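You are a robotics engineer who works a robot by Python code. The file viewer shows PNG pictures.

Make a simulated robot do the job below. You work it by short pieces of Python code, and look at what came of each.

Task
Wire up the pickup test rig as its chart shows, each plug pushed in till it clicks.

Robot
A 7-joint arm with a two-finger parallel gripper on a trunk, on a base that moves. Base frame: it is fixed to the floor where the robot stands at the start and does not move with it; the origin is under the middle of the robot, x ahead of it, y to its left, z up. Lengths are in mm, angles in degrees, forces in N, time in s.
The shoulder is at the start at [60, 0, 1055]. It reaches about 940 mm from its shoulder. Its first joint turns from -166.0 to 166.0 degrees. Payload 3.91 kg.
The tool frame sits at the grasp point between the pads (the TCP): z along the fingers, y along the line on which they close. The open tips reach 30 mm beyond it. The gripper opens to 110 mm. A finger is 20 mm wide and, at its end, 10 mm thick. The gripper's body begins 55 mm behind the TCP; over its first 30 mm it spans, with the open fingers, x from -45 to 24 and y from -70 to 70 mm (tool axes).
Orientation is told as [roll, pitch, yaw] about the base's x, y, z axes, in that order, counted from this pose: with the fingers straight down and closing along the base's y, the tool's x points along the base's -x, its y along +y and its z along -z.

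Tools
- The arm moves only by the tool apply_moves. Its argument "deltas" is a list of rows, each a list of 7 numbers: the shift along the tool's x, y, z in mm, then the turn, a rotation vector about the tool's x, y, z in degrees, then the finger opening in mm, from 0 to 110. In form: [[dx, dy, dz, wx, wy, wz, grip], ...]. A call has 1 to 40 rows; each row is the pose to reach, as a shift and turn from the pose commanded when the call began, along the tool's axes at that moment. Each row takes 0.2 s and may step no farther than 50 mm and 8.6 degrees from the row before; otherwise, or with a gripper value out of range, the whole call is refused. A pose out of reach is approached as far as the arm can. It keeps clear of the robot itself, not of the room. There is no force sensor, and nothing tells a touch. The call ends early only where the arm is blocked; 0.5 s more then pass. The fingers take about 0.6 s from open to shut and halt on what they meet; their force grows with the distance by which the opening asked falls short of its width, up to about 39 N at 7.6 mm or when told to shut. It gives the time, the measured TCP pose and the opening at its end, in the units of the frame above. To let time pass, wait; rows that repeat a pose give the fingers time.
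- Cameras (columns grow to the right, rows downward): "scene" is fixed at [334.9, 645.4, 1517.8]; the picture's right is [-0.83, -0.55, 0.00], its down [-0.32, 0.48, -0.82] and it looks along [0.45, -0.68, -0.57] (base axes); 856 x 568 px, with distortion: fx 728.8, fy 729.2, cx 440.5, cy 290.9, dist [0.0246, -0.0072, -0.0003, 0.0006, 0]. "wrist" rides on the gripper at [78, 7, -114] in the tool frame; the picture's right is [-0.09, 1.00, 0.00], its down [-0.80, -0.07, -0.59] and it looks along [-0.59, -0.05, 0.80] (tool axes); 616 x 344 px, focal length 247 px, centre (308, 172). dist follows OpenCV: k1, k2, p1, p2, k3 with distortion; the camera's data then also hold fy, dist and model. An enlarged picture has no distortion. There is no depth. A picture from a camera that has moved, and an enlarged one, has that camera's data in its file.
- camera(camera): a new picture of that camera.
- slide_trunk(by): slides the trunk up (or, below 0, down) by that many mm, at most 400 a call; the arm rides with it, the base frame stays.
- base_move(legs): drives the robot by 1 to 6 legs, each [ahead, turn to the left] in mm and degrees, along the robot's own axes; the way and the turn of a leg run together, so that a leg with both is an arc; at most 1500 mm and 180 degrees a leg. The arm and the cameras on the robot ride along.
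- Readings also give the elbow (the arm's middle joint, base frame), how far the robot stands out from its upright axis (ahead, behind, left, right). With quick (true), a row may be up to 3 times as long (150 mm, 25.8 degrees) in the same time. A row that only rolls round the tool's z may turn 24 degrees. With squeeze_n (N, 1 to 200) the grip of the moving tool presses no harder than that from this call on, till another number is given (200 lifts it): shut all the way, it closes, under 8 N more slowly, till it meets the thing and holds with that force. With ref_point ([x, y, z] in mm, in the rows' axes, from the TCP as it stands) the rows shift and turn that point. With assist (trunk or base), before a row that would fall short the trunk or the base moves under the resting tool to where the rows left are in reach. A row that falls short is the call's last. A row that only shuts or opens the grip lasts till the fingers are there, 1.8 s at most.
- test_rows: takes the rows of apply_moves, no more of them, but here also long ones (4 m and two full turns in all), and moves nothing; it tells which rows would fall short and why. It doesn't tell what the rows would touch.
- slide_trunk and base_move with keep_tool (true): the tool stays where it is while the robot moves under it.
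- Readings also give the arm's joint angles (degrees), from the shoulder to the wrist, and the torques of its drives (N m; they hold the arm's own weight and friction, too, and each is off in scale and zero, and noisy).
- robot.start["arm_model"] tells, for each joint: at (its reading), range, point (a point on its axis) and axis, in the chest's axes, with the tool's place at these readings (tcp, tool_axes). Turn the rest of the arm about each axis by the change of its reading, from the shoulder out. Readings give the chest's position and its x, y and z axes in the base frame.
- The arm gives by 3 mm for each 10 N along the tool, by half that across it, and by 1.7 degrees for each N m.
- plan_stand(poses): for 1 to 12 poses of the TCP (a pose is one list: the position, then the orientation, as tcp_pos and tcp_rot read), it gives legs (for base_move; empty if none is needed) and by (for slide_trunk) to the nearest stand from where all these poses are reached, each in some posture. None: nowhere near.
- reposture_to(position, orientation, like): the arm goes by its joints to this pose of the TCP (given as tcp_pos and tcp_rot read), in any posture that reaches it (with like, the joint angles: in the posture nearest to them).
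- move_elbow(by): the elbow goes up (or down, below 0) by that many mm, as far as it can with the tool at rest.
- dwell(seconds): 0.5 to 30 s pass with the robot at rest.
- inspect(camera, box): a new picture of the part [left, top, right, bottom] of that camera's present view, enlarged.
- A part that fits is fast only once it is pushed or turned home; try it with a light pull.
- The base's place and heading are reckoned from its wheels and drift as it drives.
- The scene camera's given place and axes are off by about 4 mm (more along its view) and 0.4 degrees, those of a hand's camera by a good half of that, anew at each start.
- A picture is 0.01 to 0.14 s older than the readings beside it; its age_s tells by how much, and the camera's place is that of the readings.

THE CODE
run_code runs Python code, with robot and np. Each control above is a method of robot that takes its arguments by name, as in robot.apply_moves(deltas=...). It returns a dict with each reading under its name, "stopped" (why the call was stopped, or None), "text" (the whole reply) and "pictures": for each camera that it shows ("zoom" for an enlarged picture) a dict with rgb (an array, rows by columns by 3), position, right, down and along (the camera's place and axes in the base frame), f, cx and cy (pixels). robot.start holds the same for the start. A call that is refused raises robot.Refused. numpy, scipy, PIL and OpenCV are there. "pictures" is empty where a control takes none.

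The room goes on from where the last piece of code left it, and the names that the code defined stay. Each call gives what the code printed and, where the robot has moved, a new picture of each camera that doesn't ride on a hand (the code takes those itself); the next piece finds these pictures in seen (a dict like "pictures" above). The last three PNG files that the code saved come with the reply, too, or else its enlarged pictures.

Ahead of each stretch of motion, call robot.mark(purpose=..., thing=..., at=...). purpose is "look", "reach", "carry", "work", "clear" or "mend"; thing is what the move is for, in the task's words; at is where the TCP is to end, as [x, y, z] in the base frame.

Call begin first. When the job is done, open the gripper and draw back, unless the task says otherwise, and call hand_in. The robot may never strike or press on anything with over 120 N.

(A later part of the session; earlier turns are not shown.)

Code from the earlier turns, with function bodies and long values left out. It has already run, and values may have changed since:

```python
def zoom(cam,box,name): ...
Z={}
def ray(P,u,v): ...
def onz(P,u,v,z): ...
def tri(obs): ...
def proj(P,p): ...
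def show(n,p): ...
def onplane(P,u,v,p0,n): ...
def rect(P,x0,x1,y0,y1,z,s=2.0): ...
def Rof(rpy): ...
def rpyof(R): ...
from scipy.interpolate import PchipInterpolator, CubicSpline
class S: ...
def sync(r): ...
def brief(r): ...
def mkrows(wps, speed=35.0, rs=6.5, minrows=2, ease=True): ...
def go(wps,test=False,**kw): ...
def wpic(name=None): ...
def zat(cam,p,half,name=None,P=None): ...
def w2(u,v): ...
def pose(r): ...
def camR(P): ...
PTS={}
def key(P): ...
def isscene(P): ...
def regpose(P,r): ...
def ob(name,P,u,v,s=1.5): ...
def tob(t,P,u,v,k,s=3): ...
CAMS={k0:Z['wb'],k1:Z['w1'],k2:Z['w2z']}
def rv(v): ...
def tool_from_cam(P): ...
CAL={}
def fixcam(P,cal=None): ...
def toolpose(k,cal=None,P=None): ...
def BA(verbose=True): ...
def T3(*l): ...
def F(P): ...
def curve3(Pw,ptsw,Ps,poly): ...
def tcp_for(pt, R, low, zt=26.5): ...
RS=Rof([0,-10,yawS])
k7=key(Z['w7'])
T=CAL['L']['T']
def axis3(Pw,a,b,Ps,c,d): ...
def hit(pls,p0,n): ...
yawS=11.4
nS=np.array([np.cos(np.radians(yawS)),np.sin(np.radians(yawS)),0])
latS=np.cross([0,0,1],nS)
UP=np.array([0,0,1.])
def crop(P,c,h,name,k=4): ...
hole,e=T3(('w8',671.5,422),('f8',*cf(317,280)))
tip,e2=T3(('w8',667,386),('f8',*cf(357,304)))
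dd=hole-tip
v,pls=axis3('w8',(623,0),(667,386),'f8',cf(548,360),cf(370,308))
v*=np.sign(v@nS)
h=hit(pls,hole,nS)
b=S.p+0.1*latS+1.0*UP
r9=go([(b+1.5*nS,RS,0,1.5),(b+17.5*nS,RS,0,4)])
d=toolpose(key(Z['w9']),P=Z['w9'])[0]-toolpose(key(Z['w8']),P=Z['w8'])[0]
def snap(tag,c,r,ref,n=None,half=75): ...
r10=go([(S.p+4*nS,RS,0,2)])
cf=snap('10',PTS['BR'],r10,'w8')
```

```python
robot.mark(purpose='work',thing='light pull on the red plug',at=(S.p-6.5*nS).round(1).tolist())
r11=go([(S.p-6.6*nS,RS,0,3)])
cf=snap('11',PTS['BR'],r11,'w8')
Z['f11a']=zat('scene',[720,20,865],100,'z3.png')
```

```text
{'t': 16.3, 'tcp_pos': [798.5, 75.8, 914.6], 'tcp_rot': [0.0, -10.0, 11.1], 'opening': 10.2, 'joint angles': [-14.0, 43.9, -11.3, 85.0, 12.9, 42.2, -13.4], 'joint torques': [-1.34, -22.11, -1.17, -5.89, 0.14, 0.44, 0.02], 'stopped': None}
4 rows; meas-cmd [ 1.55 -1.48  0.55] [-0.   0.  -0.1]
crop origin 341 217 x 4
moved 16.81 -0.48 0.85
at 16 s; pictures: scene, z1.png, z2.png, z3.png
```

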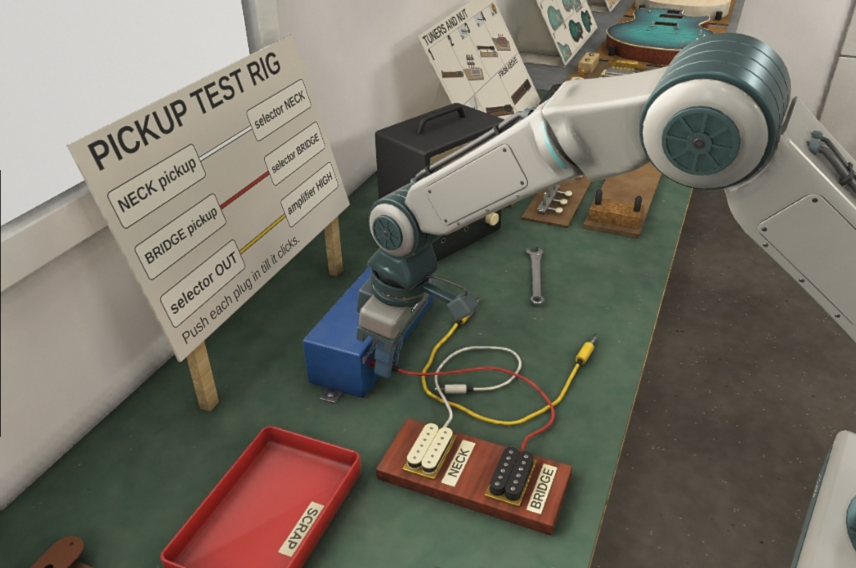

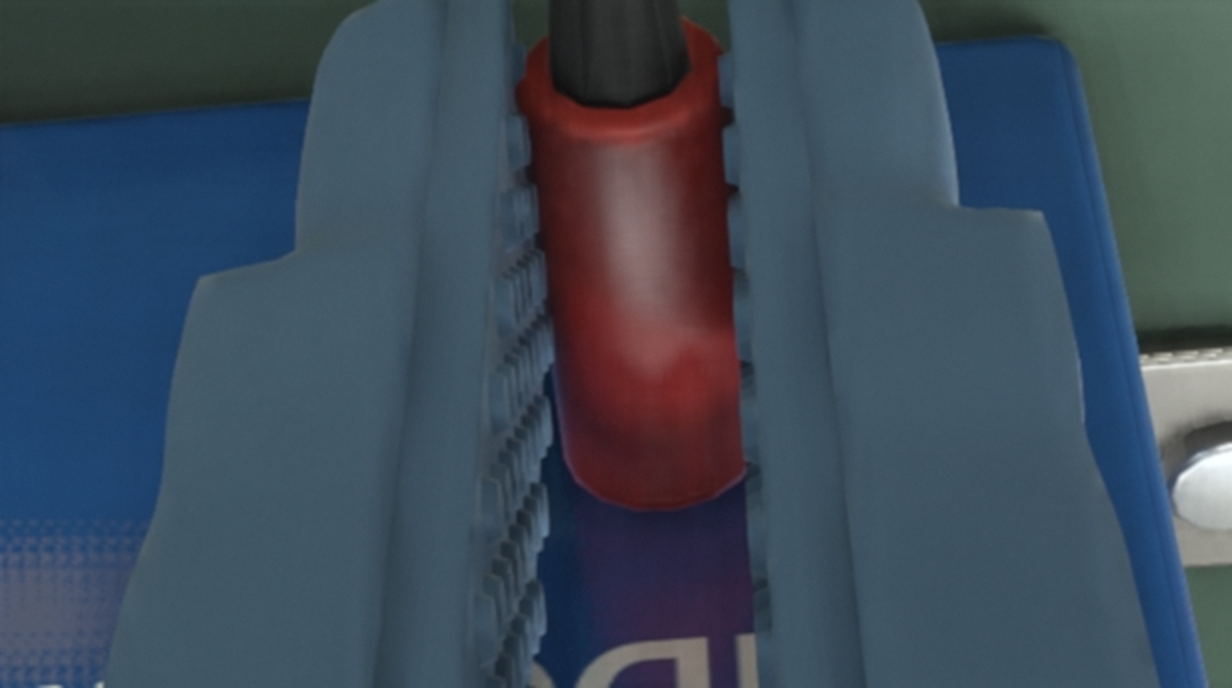

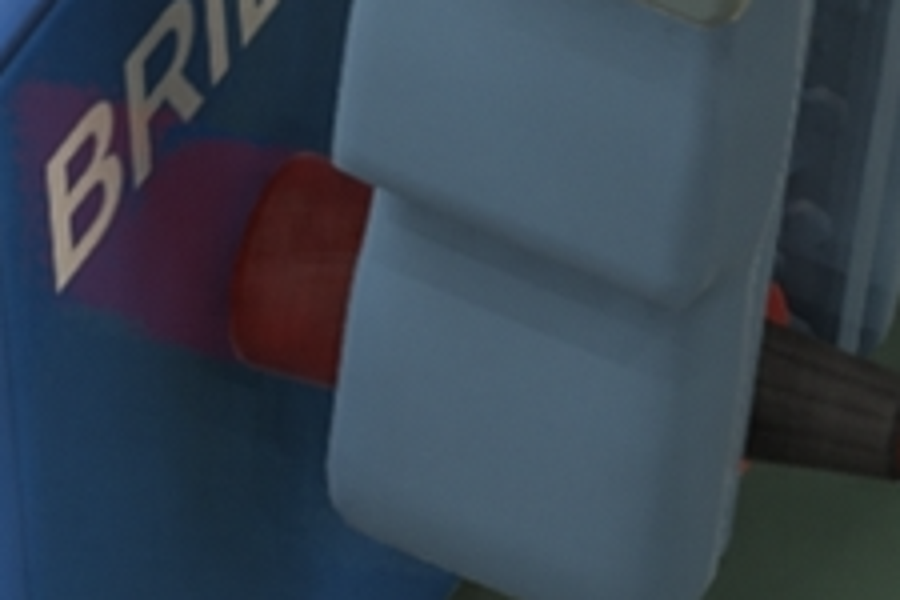

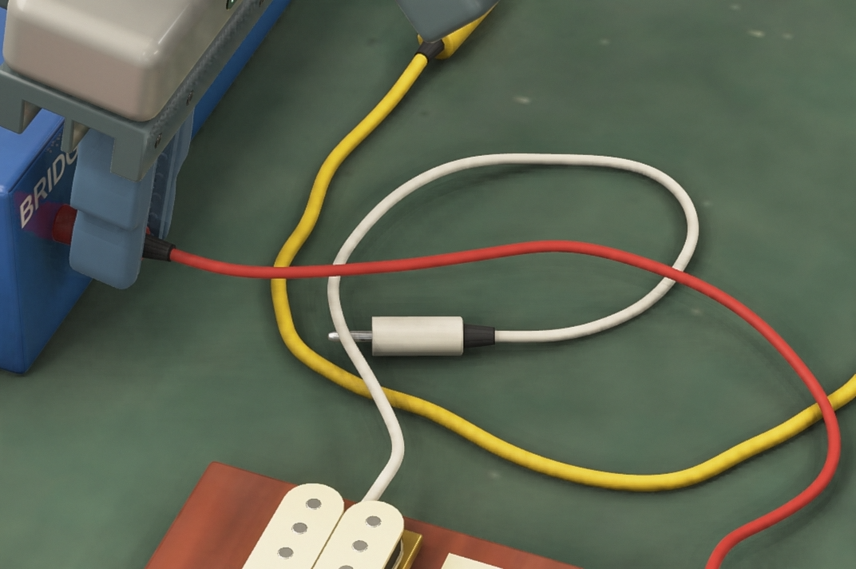

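```python
wt=onz(F('f11a'),330,336,T+6);wb=onz(F('f11a'),495,336,T+6);aw=(wt-wb)/np.linalg.norm(wt-wb);yaww=np.degrees(np.arctan2(aw[1],aw[0]));print(wt,wb,yaww,np.linalg.norm(wt-wb))
lw=np.cross(UP,aw);Rw=Rof([0,-10,yaww])
S.off=np.array([0.3,-1.2,1.])
robot.mark(purpose='clear',thing='red plug',at=(S.p+[0,0,35]).round(1).tolist())
b=S.p+1.3*nS
rows=mkrows([(b,RS,22)],minrows=2);rows[:,6]=22
r=robot.apply_moves(deltas=rows.tolist());S.p=b;S.g=22;brief(r)
hov=tcp_for(wt-32*aw-30*lw,Rw,T+72);print(hov)
robot.mark(purpose='reach',thing='white plug of the NECK pickup',at=tcp_for(wt-32*aw,Rw,T+1.5).round(1).tolist())
r12=go([(b+[-4,-1,22],RS,22,14),(b+[-25,-20,42],Rof([0,-10,19]),21,25),(hov-S.off,Rw,20,25)])
Z['w12']=wpic('z1.png');regpose(Z['w12'],r12)
Z['w12z']=zat('wrist',wt-40*aw+[0,0,10],100,'z2.png')
Z['f12']=zat('scene',[720,20,865],100,'z3.png')
```

```text
[746.83  47.02 853.35] [703.97  18.92 853.35] 33.250189247046166 51.25254844124982
{'t': 17.2, 'tcp_pos': [798.7, 76.9, 914.3], 'tcp_rot': [0.0, -10.0, 11.1], 'opening': 22.5, 'joint angles': [-14.0, 44.0, -11.2, 85.0, 12.9, 42.2, -13.3], 'joint torques': [-0.67, -21.9, -1.71, -7.05, 0.02, -0.07, 0.04], 'stopped': None}
[732.67   1.87 950.63]
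{'t': 19.1, 'tcp_pos': [731.5, 3.2, 948.9], 'tcp_rot': [0.1, -10.1, 33.4], 'opening': 20.4, 'joint angles': [0.0, 32.4, -2.7, 99.5, 11.3, 40.4, -43.6], 'joint torques': [-0.51, -19.61, -0.39, -6.57, 0.01, -0.17, 0.03], 'stopped': None}
7 rows; meas-cmd [-0.87  0.13 -0.73] [ 0.14 -0.03  0.17]
at 19 s; pictures: scene, z1.png, z2.png, z3.png
```

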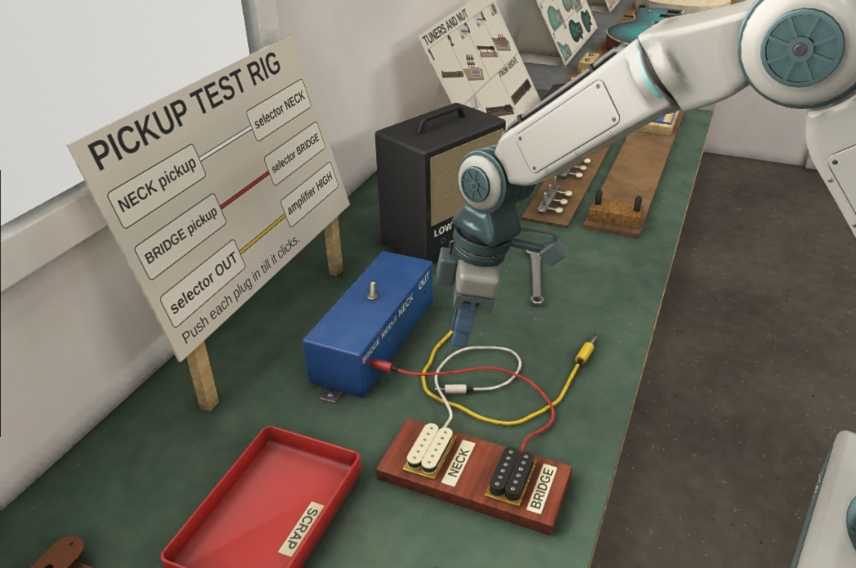

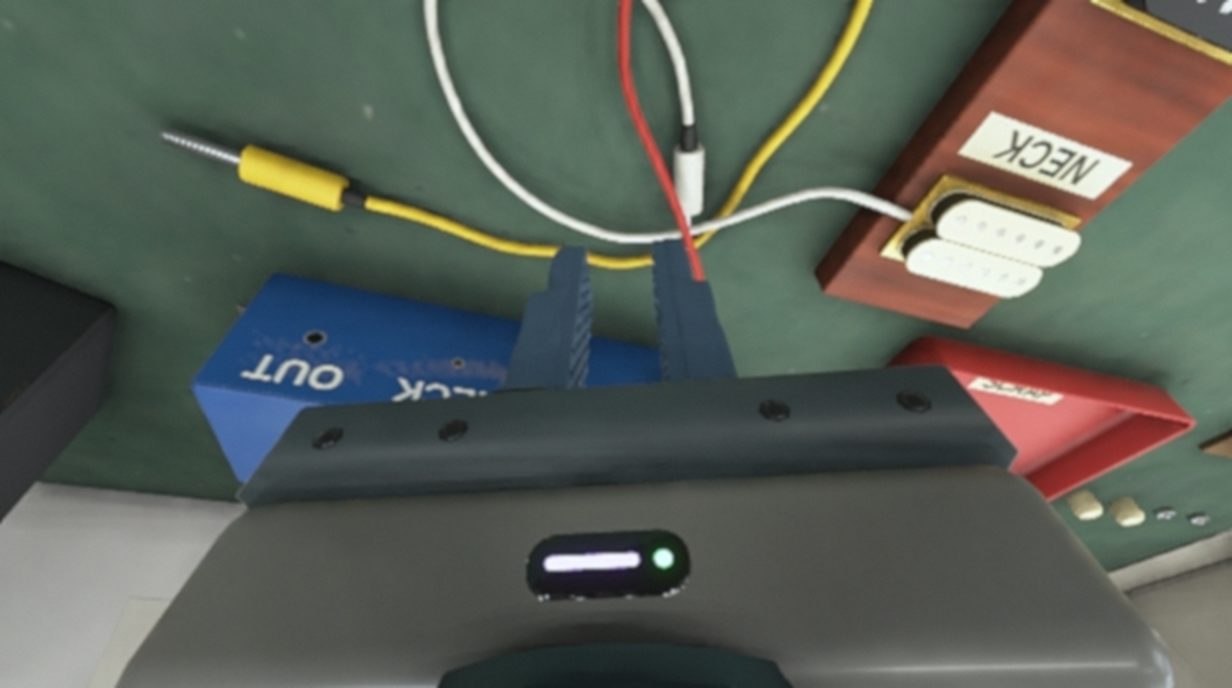

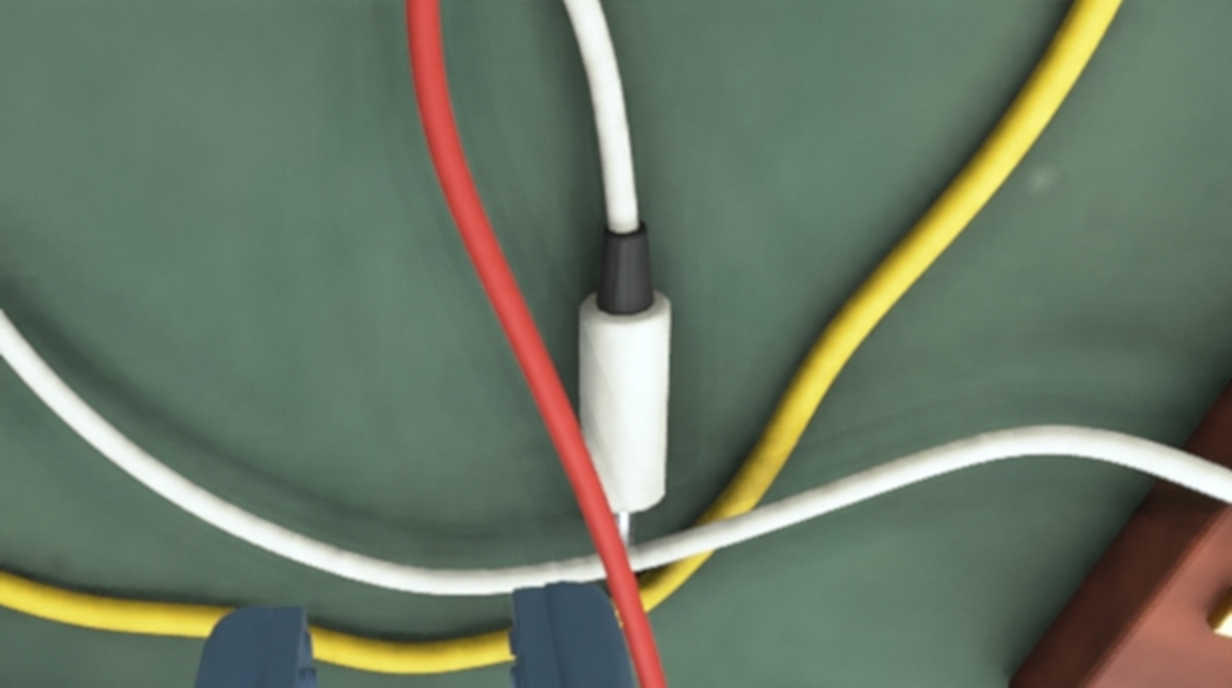

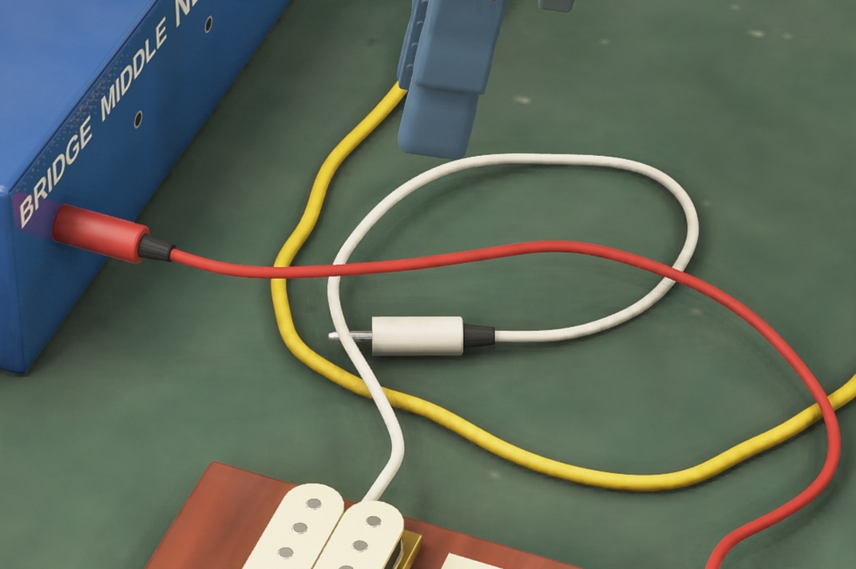

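```python
k12=key(Z['w12']);CAMS[k12]=Z['w12']
ob('spotF','w12z',1040,181,2.5)
BA(False);T=CAL['L']['T'];print(T)
def curve3(Pw,ptsw,Ps,poly,zr=(0,60)):
    Qw=F(Pw);Qs=F(Ps);poly=np.array(poly,float)
    t=np.r_[0,np.cumsum(np.linalg.norm(np.diff(poly,axis=0),axis=1))];dense=CubicSpline(t,poly)(np.linspace(0,t[-1],2000))
    out=[]
    for u,v in ptsw:
        best=None
        for z in np.arange(T+zr[0],T+zr[1],.25):
            p=onz(Qw,*w2(u,v),z);d=np.linalg.norm(dense-proj(Qs,p),axis=1).min()
            if best is None or d<best[0]:best=(d,p)
        out.append(np.r_[best[1],best[0]])
    return np.array(out)
wb,e=T3(('w12z',624,228),('f12',495,336));wf,e2=T3(('w12z',624,493),('f12',373,336));print(wb,e,wf,e2)
wt=onz(F('f12'),329,336,wb[2]);aw=(wt-wb)/np.linalg.norm(wt-wb);yaww=np.degrees(np.arctan2(aw[1],aw[0]));lw=np.cross(UP,aw);print(wt,yaww)
def rel(C): return np.c_[(C[:,:3]-wt)@aw,(C[:,:3]-wt)@lw,C[:,2]-T,C[:,3]]
poly=[(175,255),(230,269),(280,272),(340,270),(420,262),(500,251),(560,246),(620,256),(680,276),(740,309),(790,355),(825,405),(834,450)]
print(rel(curve3('w12z',[(424,10),(432,90),(457,185),(500,290),(545,395),(590,500),(622,585),(650,675)],'f12',poly)))
print('yellow',rel(np.array([np.r_[onz(F('w12z'),*w2(*q),T+2.8),0] for q in [(1000,160),(900,270),(835,345),(790,425),(740,500),(660,590)]])))
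print('white',rel(np.array([np.r_[onz(F('w12z'),*w2(*q),T+9),0] for q in [(100,435),(300,548),(450,583),(580,567),(720,533),(850,487)]])))
p12,R12=toolpose(k12);print(p12-S.p)
```

```text
847.6124577243473
[704.23  19.08 853.55] [0.33, 0.33] [735.57  40.45 854.29] [0.4, 0.4]
[746.97  47.41 853.55] 33.53800484597224
[[-82.45 -23.54  20.5    0.14]
 [-74.94 -23.3   22.     0.14]
 [-65.24 -21.24  23.75   0.2 ]
 [-53.52 -16.98  25.75   0.2 ]
 [-40.72 -12.11  27.75   0.13]
 [-26.84  -6.82  30.     0.14]
 [-14.59  -2.75  31.75   0.2 ]
 [ -0.63   1.09  33.75   0.19]]
yellow [[-53.53  47.47   2.8    0.  ]
 [-40.51  36.91   2.8    0.  ]
 [-30.77  29.48   2.8    0.  ]
 [-19.22  24.41   2.8    0.  ]
 [ -7.6   18.1    2.8    0.  ]
 [  7.33   6.7    2.8    0.  ]]
white [[-30.74 -72.62   9.     0.  ]
 [ -9.88 -47.55   9.     0.  ]
 [ -1.54 -25.9    9.     0.  ]
 [ -2.43  -6.32   9.     0.  ]
 [ -6.27  14.26   9.     0.  ]
 [-12.12  32.45   9.     0.  ]]
[-0.44 -1.03 -0.53]
at 19 s; pictures: none, as the robot has not moved
```

```python
S.off=p12-S.p;Rw=Rof([0,-10,yaww])
def wpt(lat,low,s=-32.5): return tcp_for(wt+s*aw+lat*lw,Rw,T+low)-S.off
r13=go([(wpt(-41,40),Rw,19,18),(wpt(-37,17),Rw,19,14),(wpt(-15,14.5),Rw,19,12),(wpt(0,14.5),Rw,19,10)])
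Z['w13']=zat('wrist',wt-35*aw+[0,0,5],90,'z1.png');regpose(Z['w13'],r13)
Z['f13']=zat('scene',[720,20,865],100,'z2.png')
```

```text
{'t': 21.0, 'tcp_pos': [717.1, 27.8, 893.9], 'tcp_rot': [0.0, -10.1, 33.4], 'opening': 19.5, 'joint angles': [-2.0, 35.9, -1.6, 104.5, 12.0, 31.6, -42.3], 'joint torques': [-0.14, -19.63, -0.45, -5.5, 0.07, 0.06, 0.0], 'stopped': None}
8 rows; meas-cmd [ 0.62 -0.14 -0.03] [ 0.06 -0.08 -0.14]
at 21 s; pictures: scene, z1.png, z2.png
```

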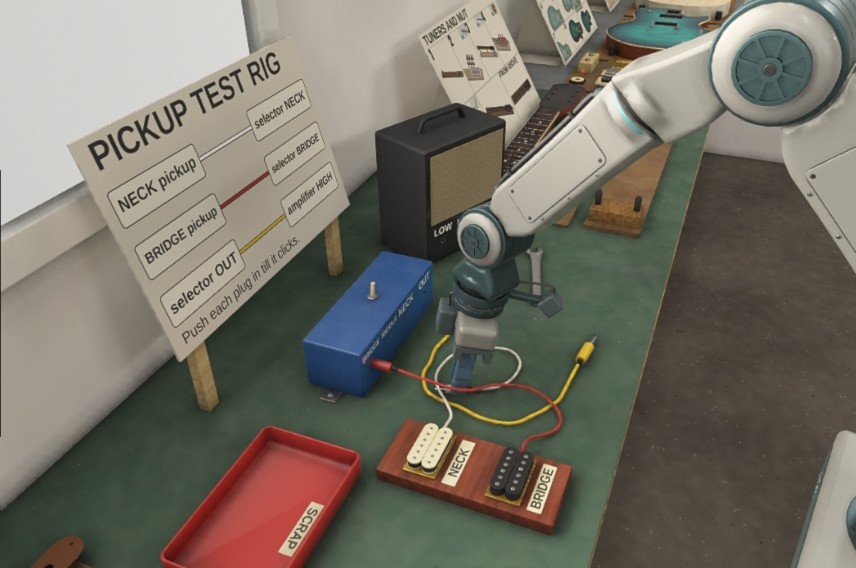

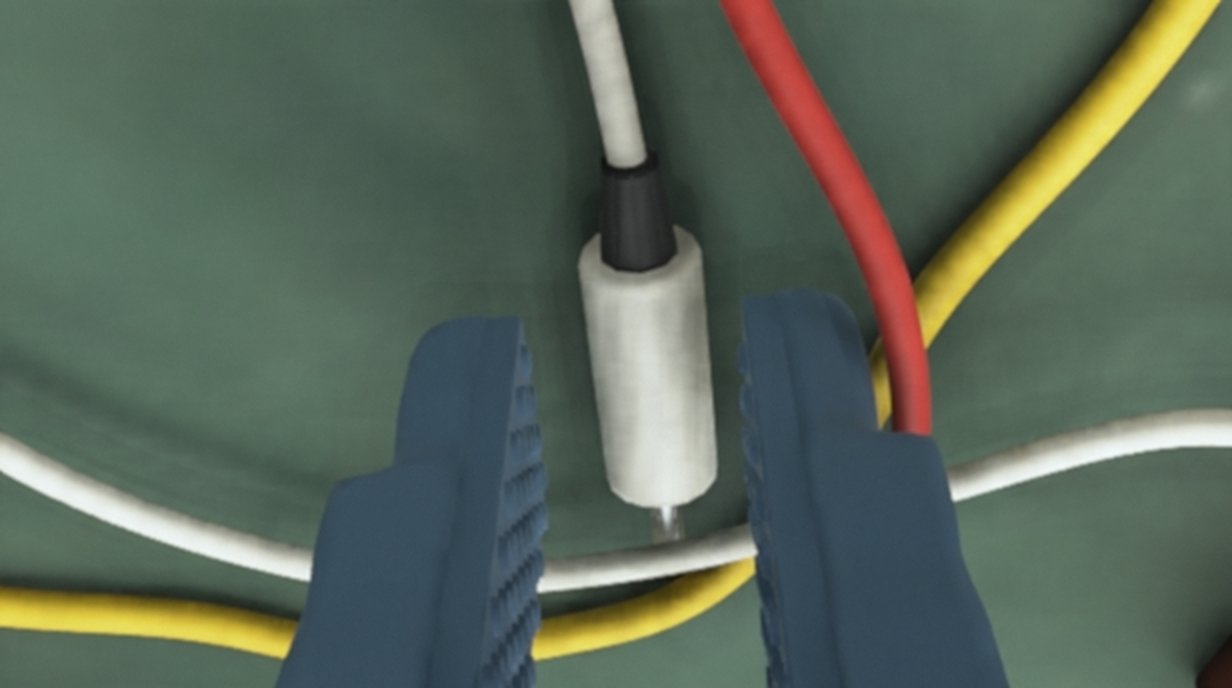

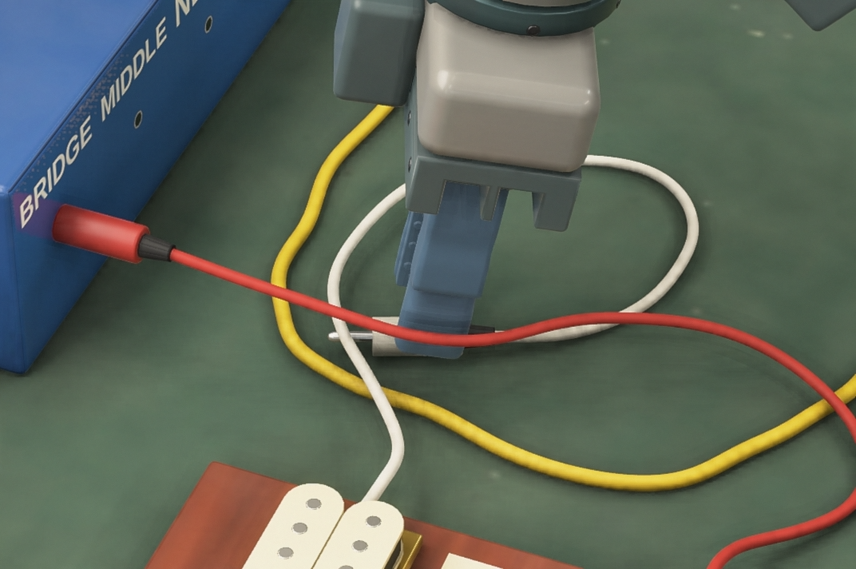

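```python
p13,R13=toolpose(key(Z['w13']),P=Z['w13'])
a=onz(F('w13'),*w2(628,160),T+6);f=onz(F('w13'),*w2(663,478),T+6);print((a-p13)@R13,(f-p13)@R13,p13-S.p)
ly=np.mean([((a-p13)@R13)[1],((f-p13)@R13)[1]])
tgt=S.p+ly*lw;tgt[2]=S.p[2]+(881.0-p13[2])
r14=go([(tgt,Rw,19,6)])
Z['w14']=zat('wrist',wt-30*aw,70,'z1.png');regpose(Z['w14'],r14)
```

```text
[21.68  0.71 36.89] [-16.69   1.09  43.76] [ 0.46 -0.34 -0.18]
{'t': 22.2, 'tcp_pos': [716.9, 27.8, 881.4], 'tcp_rot': [-0.1, -10.0, 33.3], 'opening': 19.5, 'joint angles': [-1.7, 37.1, -1.2, 104.8, 12.2, 30.1, -42.6], 'joint torques': [0.07, -19.43, -0.08, -5.68, 0.11, -0.03, -0.04], 'stopped': None}
4 rows; meas-cmd [ 0.91 -0.89  0.22] [-0.08 -0.05 -0.26]
at 22 s; pictures: scene, z1.png
```

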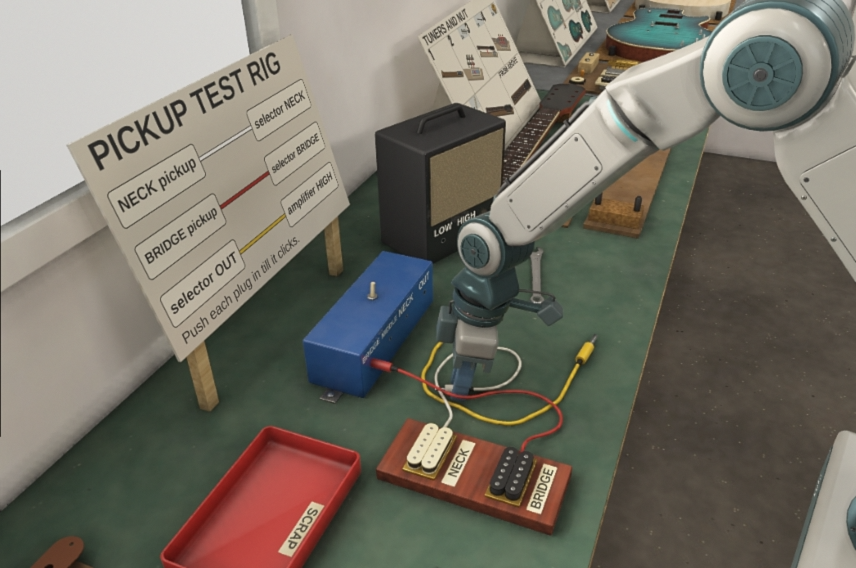

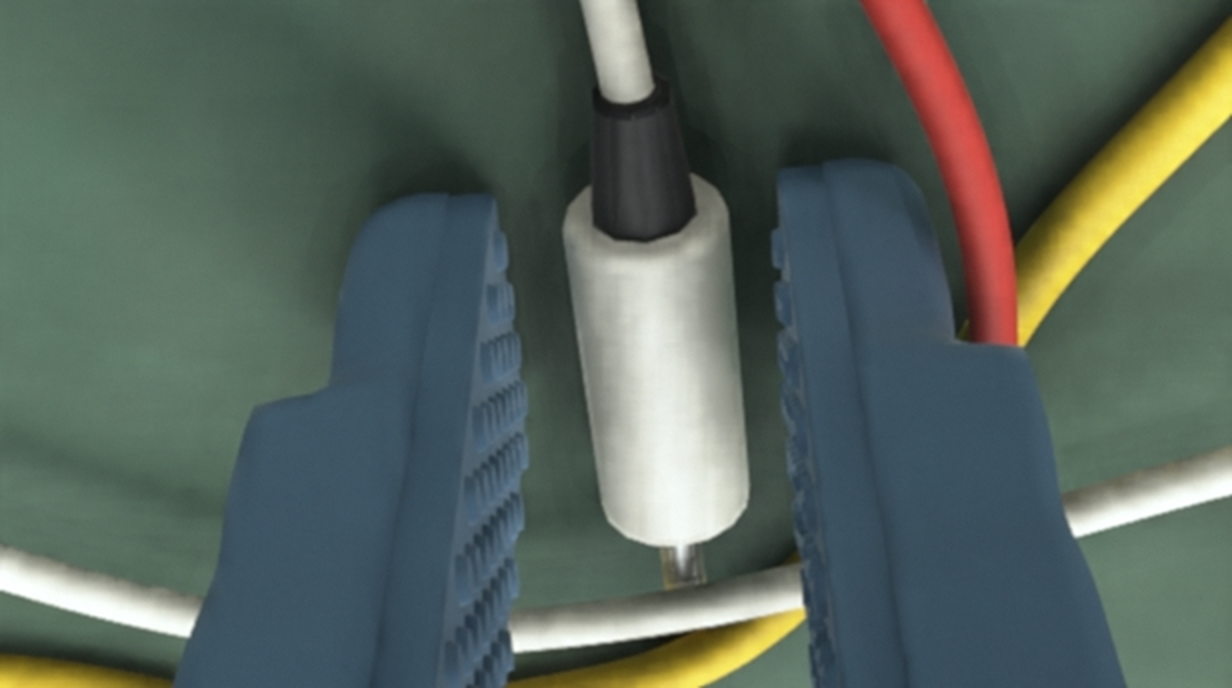

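```python
r=robot.apply_moves(deltas=[[0,0,0,0,0,0,0]]);S.g=0;brief(r)
Z['w15']=zat('wrist',wt-30*aw,70);regpose(Z['w15'],r)
p15,R15=toolpose(key(Z['w15']),P=Z['w15']);tipT=(wt-p15)@R15;tipT[1]=0;print(tipT)
assert 8<r['opening']<12.5
RS=Rof([0,-10,yawS]);S.off=np.array([0.3,-1.,0.3])
pre=PTS['NECK']-12*nS-RS@tipT;print(pre)
robot.mark(purpose='carry',thing='white plug to selector NECK',at=(PTS['NECK']+14*nS-RS@tipT).round(1).tolist())
b=S.p.copy()
r16=go([(b-12*aw-8*lw+2.5*UP,Rw,0,9),(b-13*aw-34*lw+12*UP,Rof([0,-10,28]),0,16),(b-2*aw-55*lw+36*UP,Rof([0,-10,20]),0,20),(pre-S.off-16*nS+2*UP,RS,0,20),(pre-S.off,RS,0,12)])
Z['w16']=zat('wrist',PTS['NECK']-12*nS,52,'z1.png');regpose(Z['w16'],r16)
Z['f16']=zat('scene',PTS['NECK']-20*nS,70)
cf=crop('f16',PTS['NECK']-14*nS,80,'z2.png')
Z['f16a']=zat('scene',[740,0,865],130,'z3.png')
```

```text
{'t': 22.7, 'tcp_pos': [716.9, 27.8, 881.3], 'tcp_rot': [-0.1, -10.0, 33.3], 'opening': 10.6, 'joint angles': [-1.7, 37.2, -1.2, 104.7, 12.2, 30.1, -42.6], 'joint torques': [-0.42, -19.26, -0.26, -5.94, 0.1, -0.14, -0.04], 'stopped': None}
[-30.91   0.    33.72]
[797.57 -35.93 915.84]
{'t': 25.1, 'tcp_pos': [796.4, -37.2, 914.6], 'tcp_rot': [-0.3, -10.1, 11.4], 'opening': 10.6, 'joint angles': [-2.9, 43.4, -10.9, 85.9, 14.9, 42.3, -26.0], 'joint torques': [-0.3, -22.85, -1.27, -6.62, 0.08, -0.2, -0.07], 'stopped': None}
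10 rows; meas-cmd [-0.87 -2.27 -0.94] [-0.27 -0.16 -0.05]
crop origin 311 207 x 4
at 25 s; pictures: scene, z1.png, z2.png, z3.png
```

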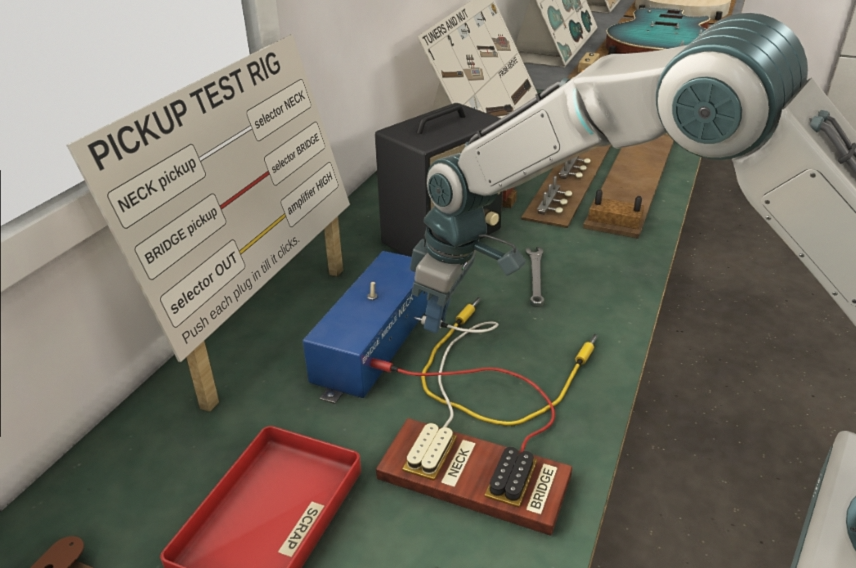

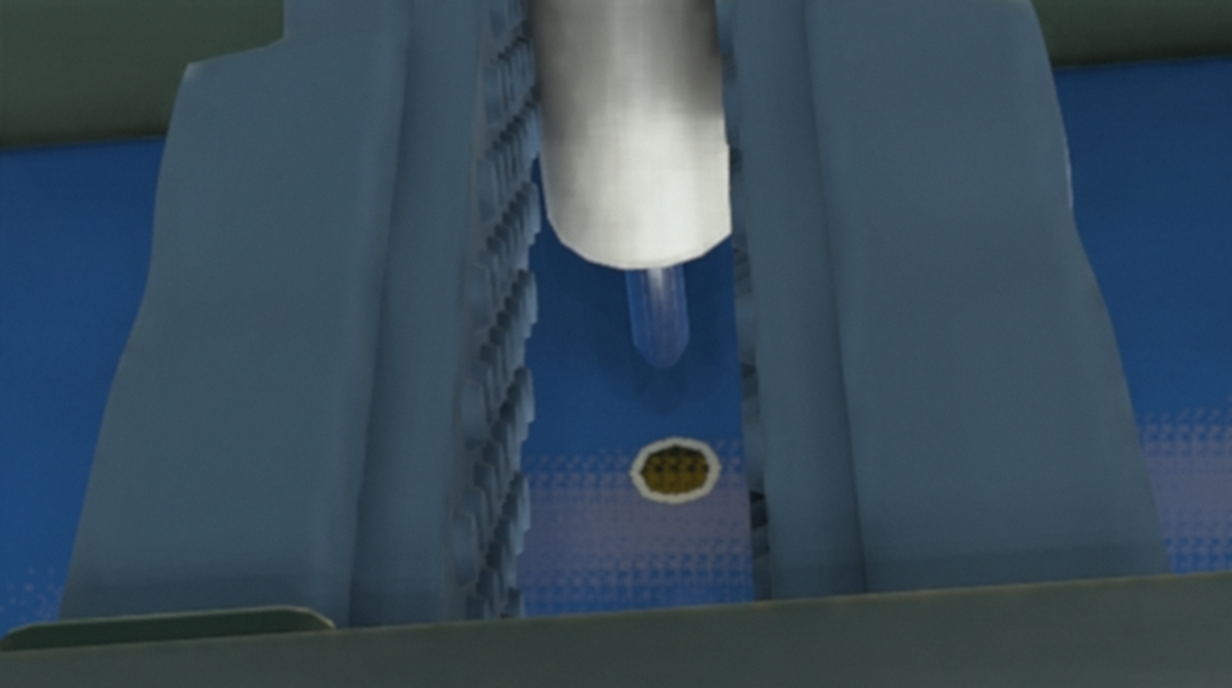

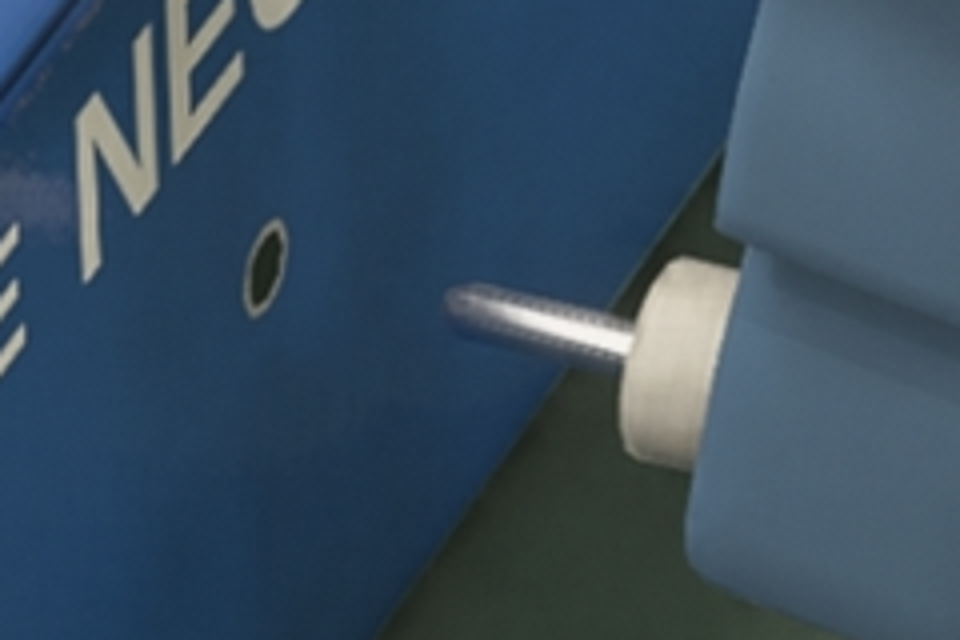

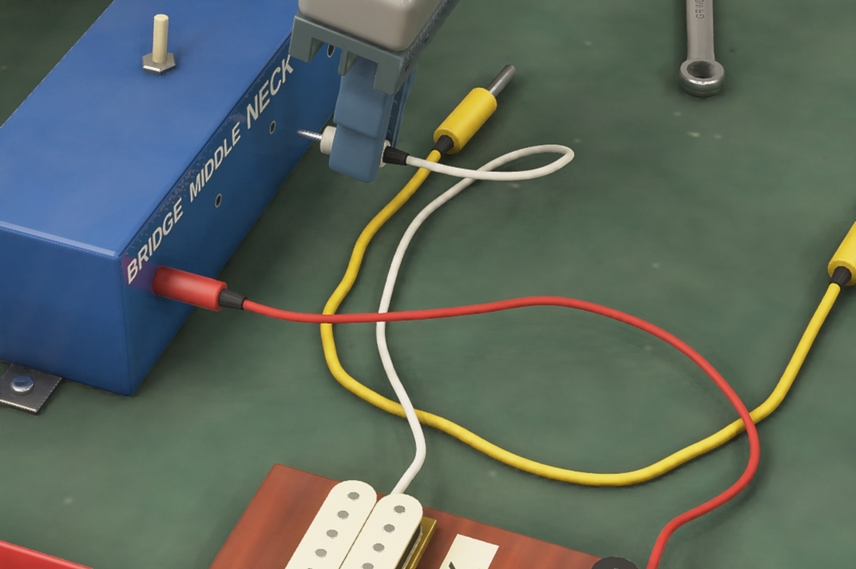

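```python
def offs(W,Fs,hw,hs,tw,ts,aw_,as_,n=None):
    n=nS if n is None else n;l=np.cross(UP,n)
    hole,e=T3((W,*hw),(Fs,*hs));tip,e2=T3((W,*tw),(Fs,*ts));print(hole,e,tip,e2)
    dd=hole-tip;print('along,lat,up',round(dd@n,2),round(dd@l,2),round(dd[2],2))
    v,pls=axis3(W,aw_,tw,Fs,as_,ts);v*=np.sign(v@n);print('axis yaw',np.degrees(np.arctan2(v[1],v[0])),'pitch up',np.degrees(np.arcsin(v[2])))
    return dd
dd=offs('w16','f16',(675.5,470.5),cf(266,269),(663,362),cf(447,300),(623,0),cf(630,346))
r17=go([(S.p+dd-2.5*nS,RS,0,6)])
cf=snap('17',PTS['NECK'],r17,'w16',half=60)
```

```text
[845.1  -26.64 887.79] [0.08, 0.08] [833.72 -28.93 888.79] [0.1, 0.1]
along,lat,up 11.61 -0.01 -1.0
axis yaw 11.532175722731063 pitch up 0.5777042403207995
{'t': 26.1, 'tcp_pos': [805.2, -34.3, 915.3], 'tcp_rot': [-0.3, -10.2, 11.4], 'opening': 10.6, 'joint angles': [-3.0, 44.5, -10.9, 83.8, 14.8, 43.2, -25.4], 'joint torques': [-0.24, -23.06, -1.6, -7.22, 0.09, -0.06, -0.01], 'stopped': None}
3 rows; meas-cmd [-1.   -1.16  0.76] [-0.25 -0.25 -0.05]
crop origin 362 229 x 4
moved 8.5 0.97 -0.7
at 26 s; pictures: scene, z1.png, z2.png
```

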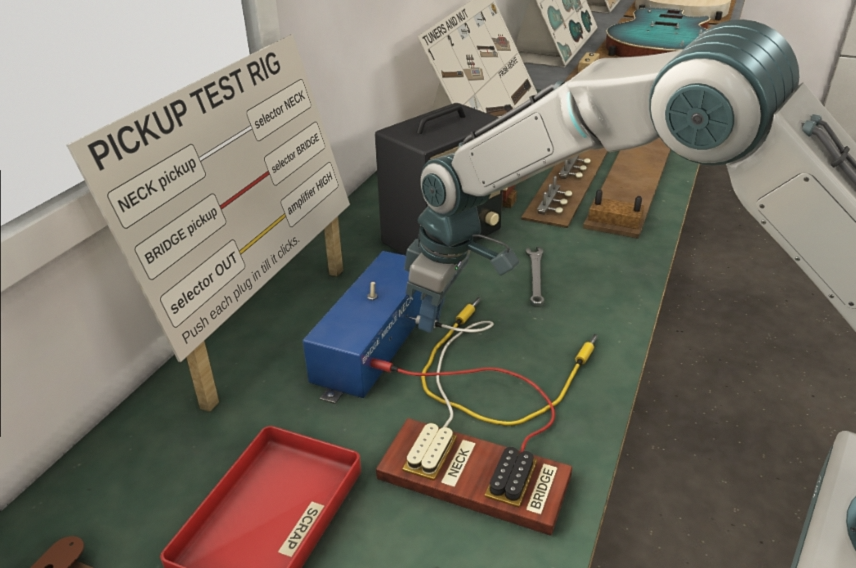

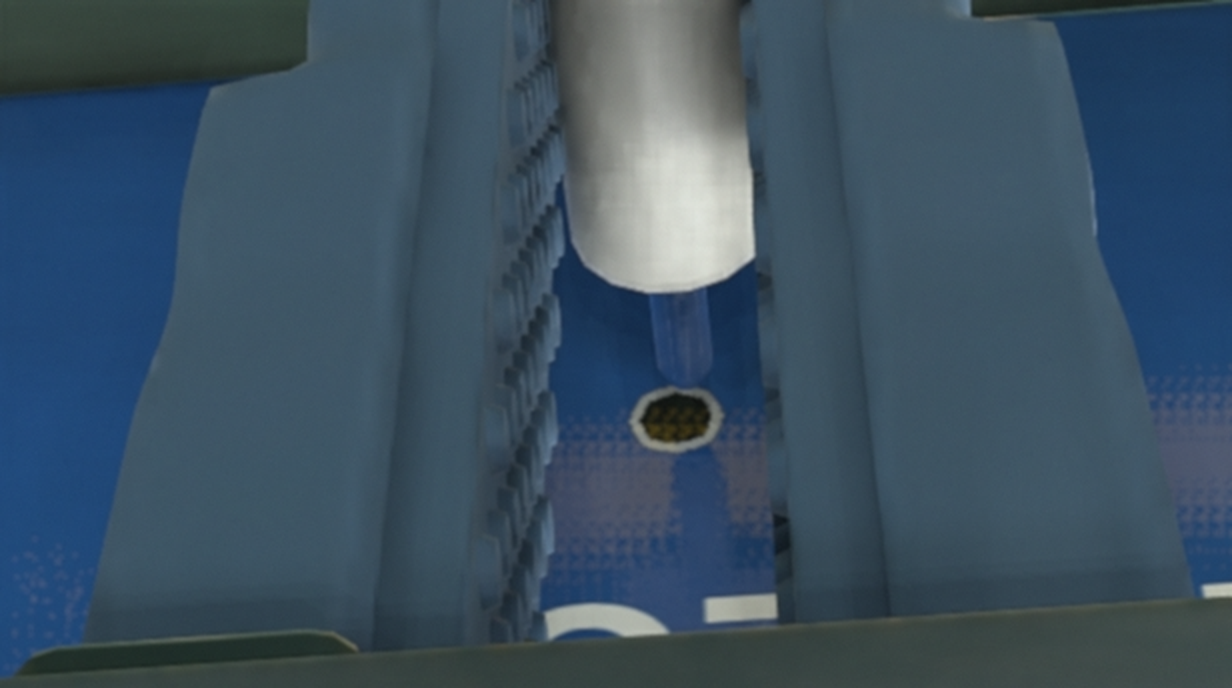

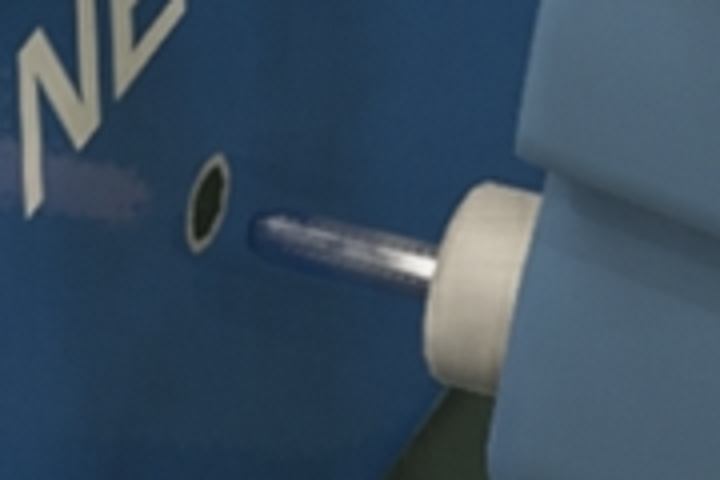

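```python
dd=offs('w17','f17',(676.5,419.5),cf(208,203),(686,385),cf(249,229),(645,0),cf(432,271))
assert abs(dd@latS)<1.6 and abs(dd[2])<1.6
robot.mark(purpose='work',thing='push the white plug into selector NECK',at=(S.p+dd+14*nS).round(1).tolist())
b=S.p+dd
r18=go([(b-0.8*nS,RS,0,1.5),(b+19.2*nS,RS,0,4)])
cf=snap('18',PTS['NECK'],r18,'w17')
```

```text
[845.1  -26.53 888.04] [0.11, 0.11] [842.04 -26.26 887.69] [0.23, 0.23]
along,lat,up 2.94 -0.86 0.35
axis yaw 11.287231998578678 pitch up -1.1008582327572927
{'t': 28.1, 'tcp_pos': [822.9, -30.5, 915.3], 'tcp_rot': [0.2, -9.4, 11.4], 'opening': 10.6, 'joint angles': [-2.9, 47.5, -10.8, 77.9, 14.5, 47.1, -24.5], 'joint torques': [-0.59, -24.63, -1.06, -11.53, 0.5, -2.37, 0.08], 'stopped': None}
8 rows; meas-cmd [-5.18 -0.89  0.4 ] [0.07 0.63 0.03]
crop origin 340 214 x 4
moved 17.39 -0.86 1.14
at 28 s; pictures: scene, z1.png, z2.png
```

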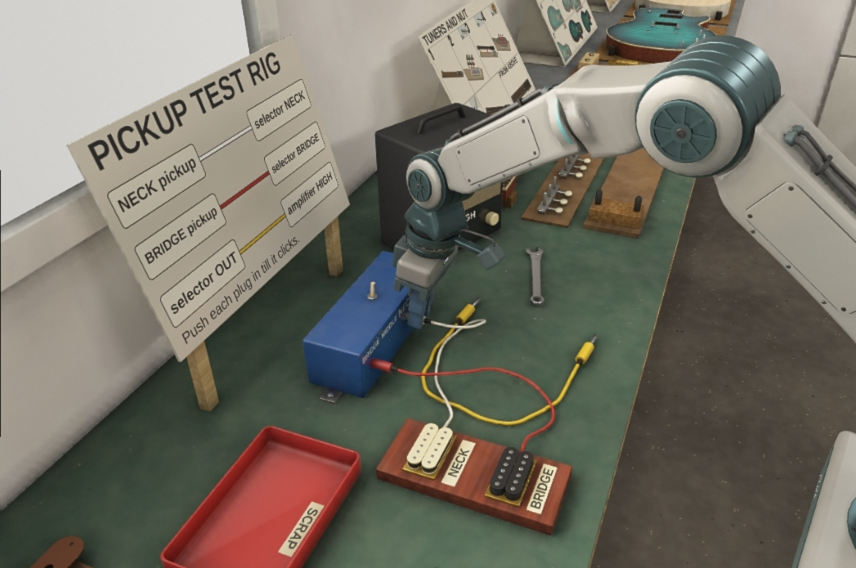

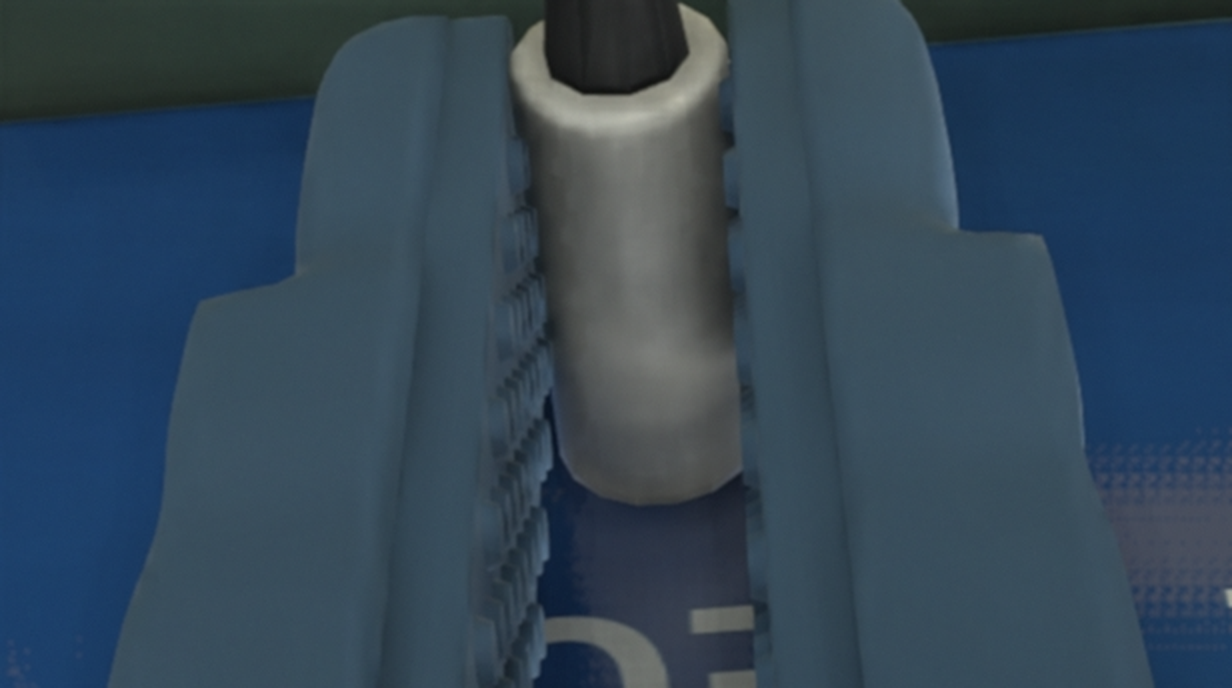

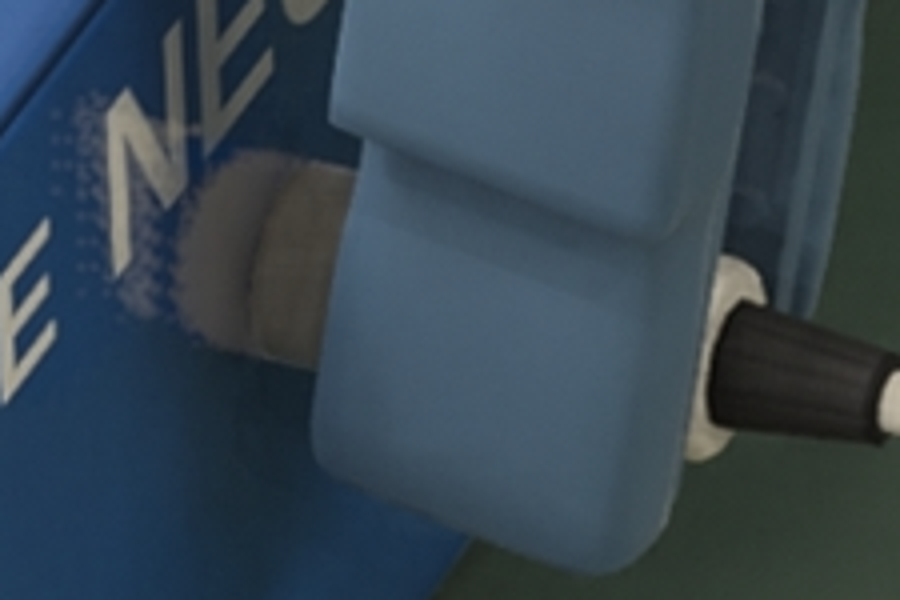

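```python
robot.mark(purpose='work',thing='light pull on the white plug',at=(S.p-6.6*nS).round(1).tolist())
r19=go([(S.p-6.6*nS,RS,0,3)])
cf=snap('19',PTS['NECK'],r19,'w17')
Z['w19f']=wpic('z1.png')
Z['f19a']=zat('scene',[760,-70,865],110,'z3.png')
```

```text
{'t': 28.9, 'tcp_pos': [822.6, -30.5, 915.0], 'tcp_rot': [0.1, -9.8, 11.4], 'opening': 10.6, 'joint angles': [-2.8, 46.9, -10.7, 79.0, 14.7, 45.9, -24.7], 'joint torques': [0.33, -24.59, -1.82, -7.17, 0.02, -0.02, -0.07], 'stopped': None}
4 rows; meas-cmd [0.99 0.41 0.1 ] [0.06 0.22 0.02]
crop origin 340 214 x 4
moved 17.17 -0.84 0.31
at 29 s; pictures: scene, z2.png, z1.png, z3.png
```

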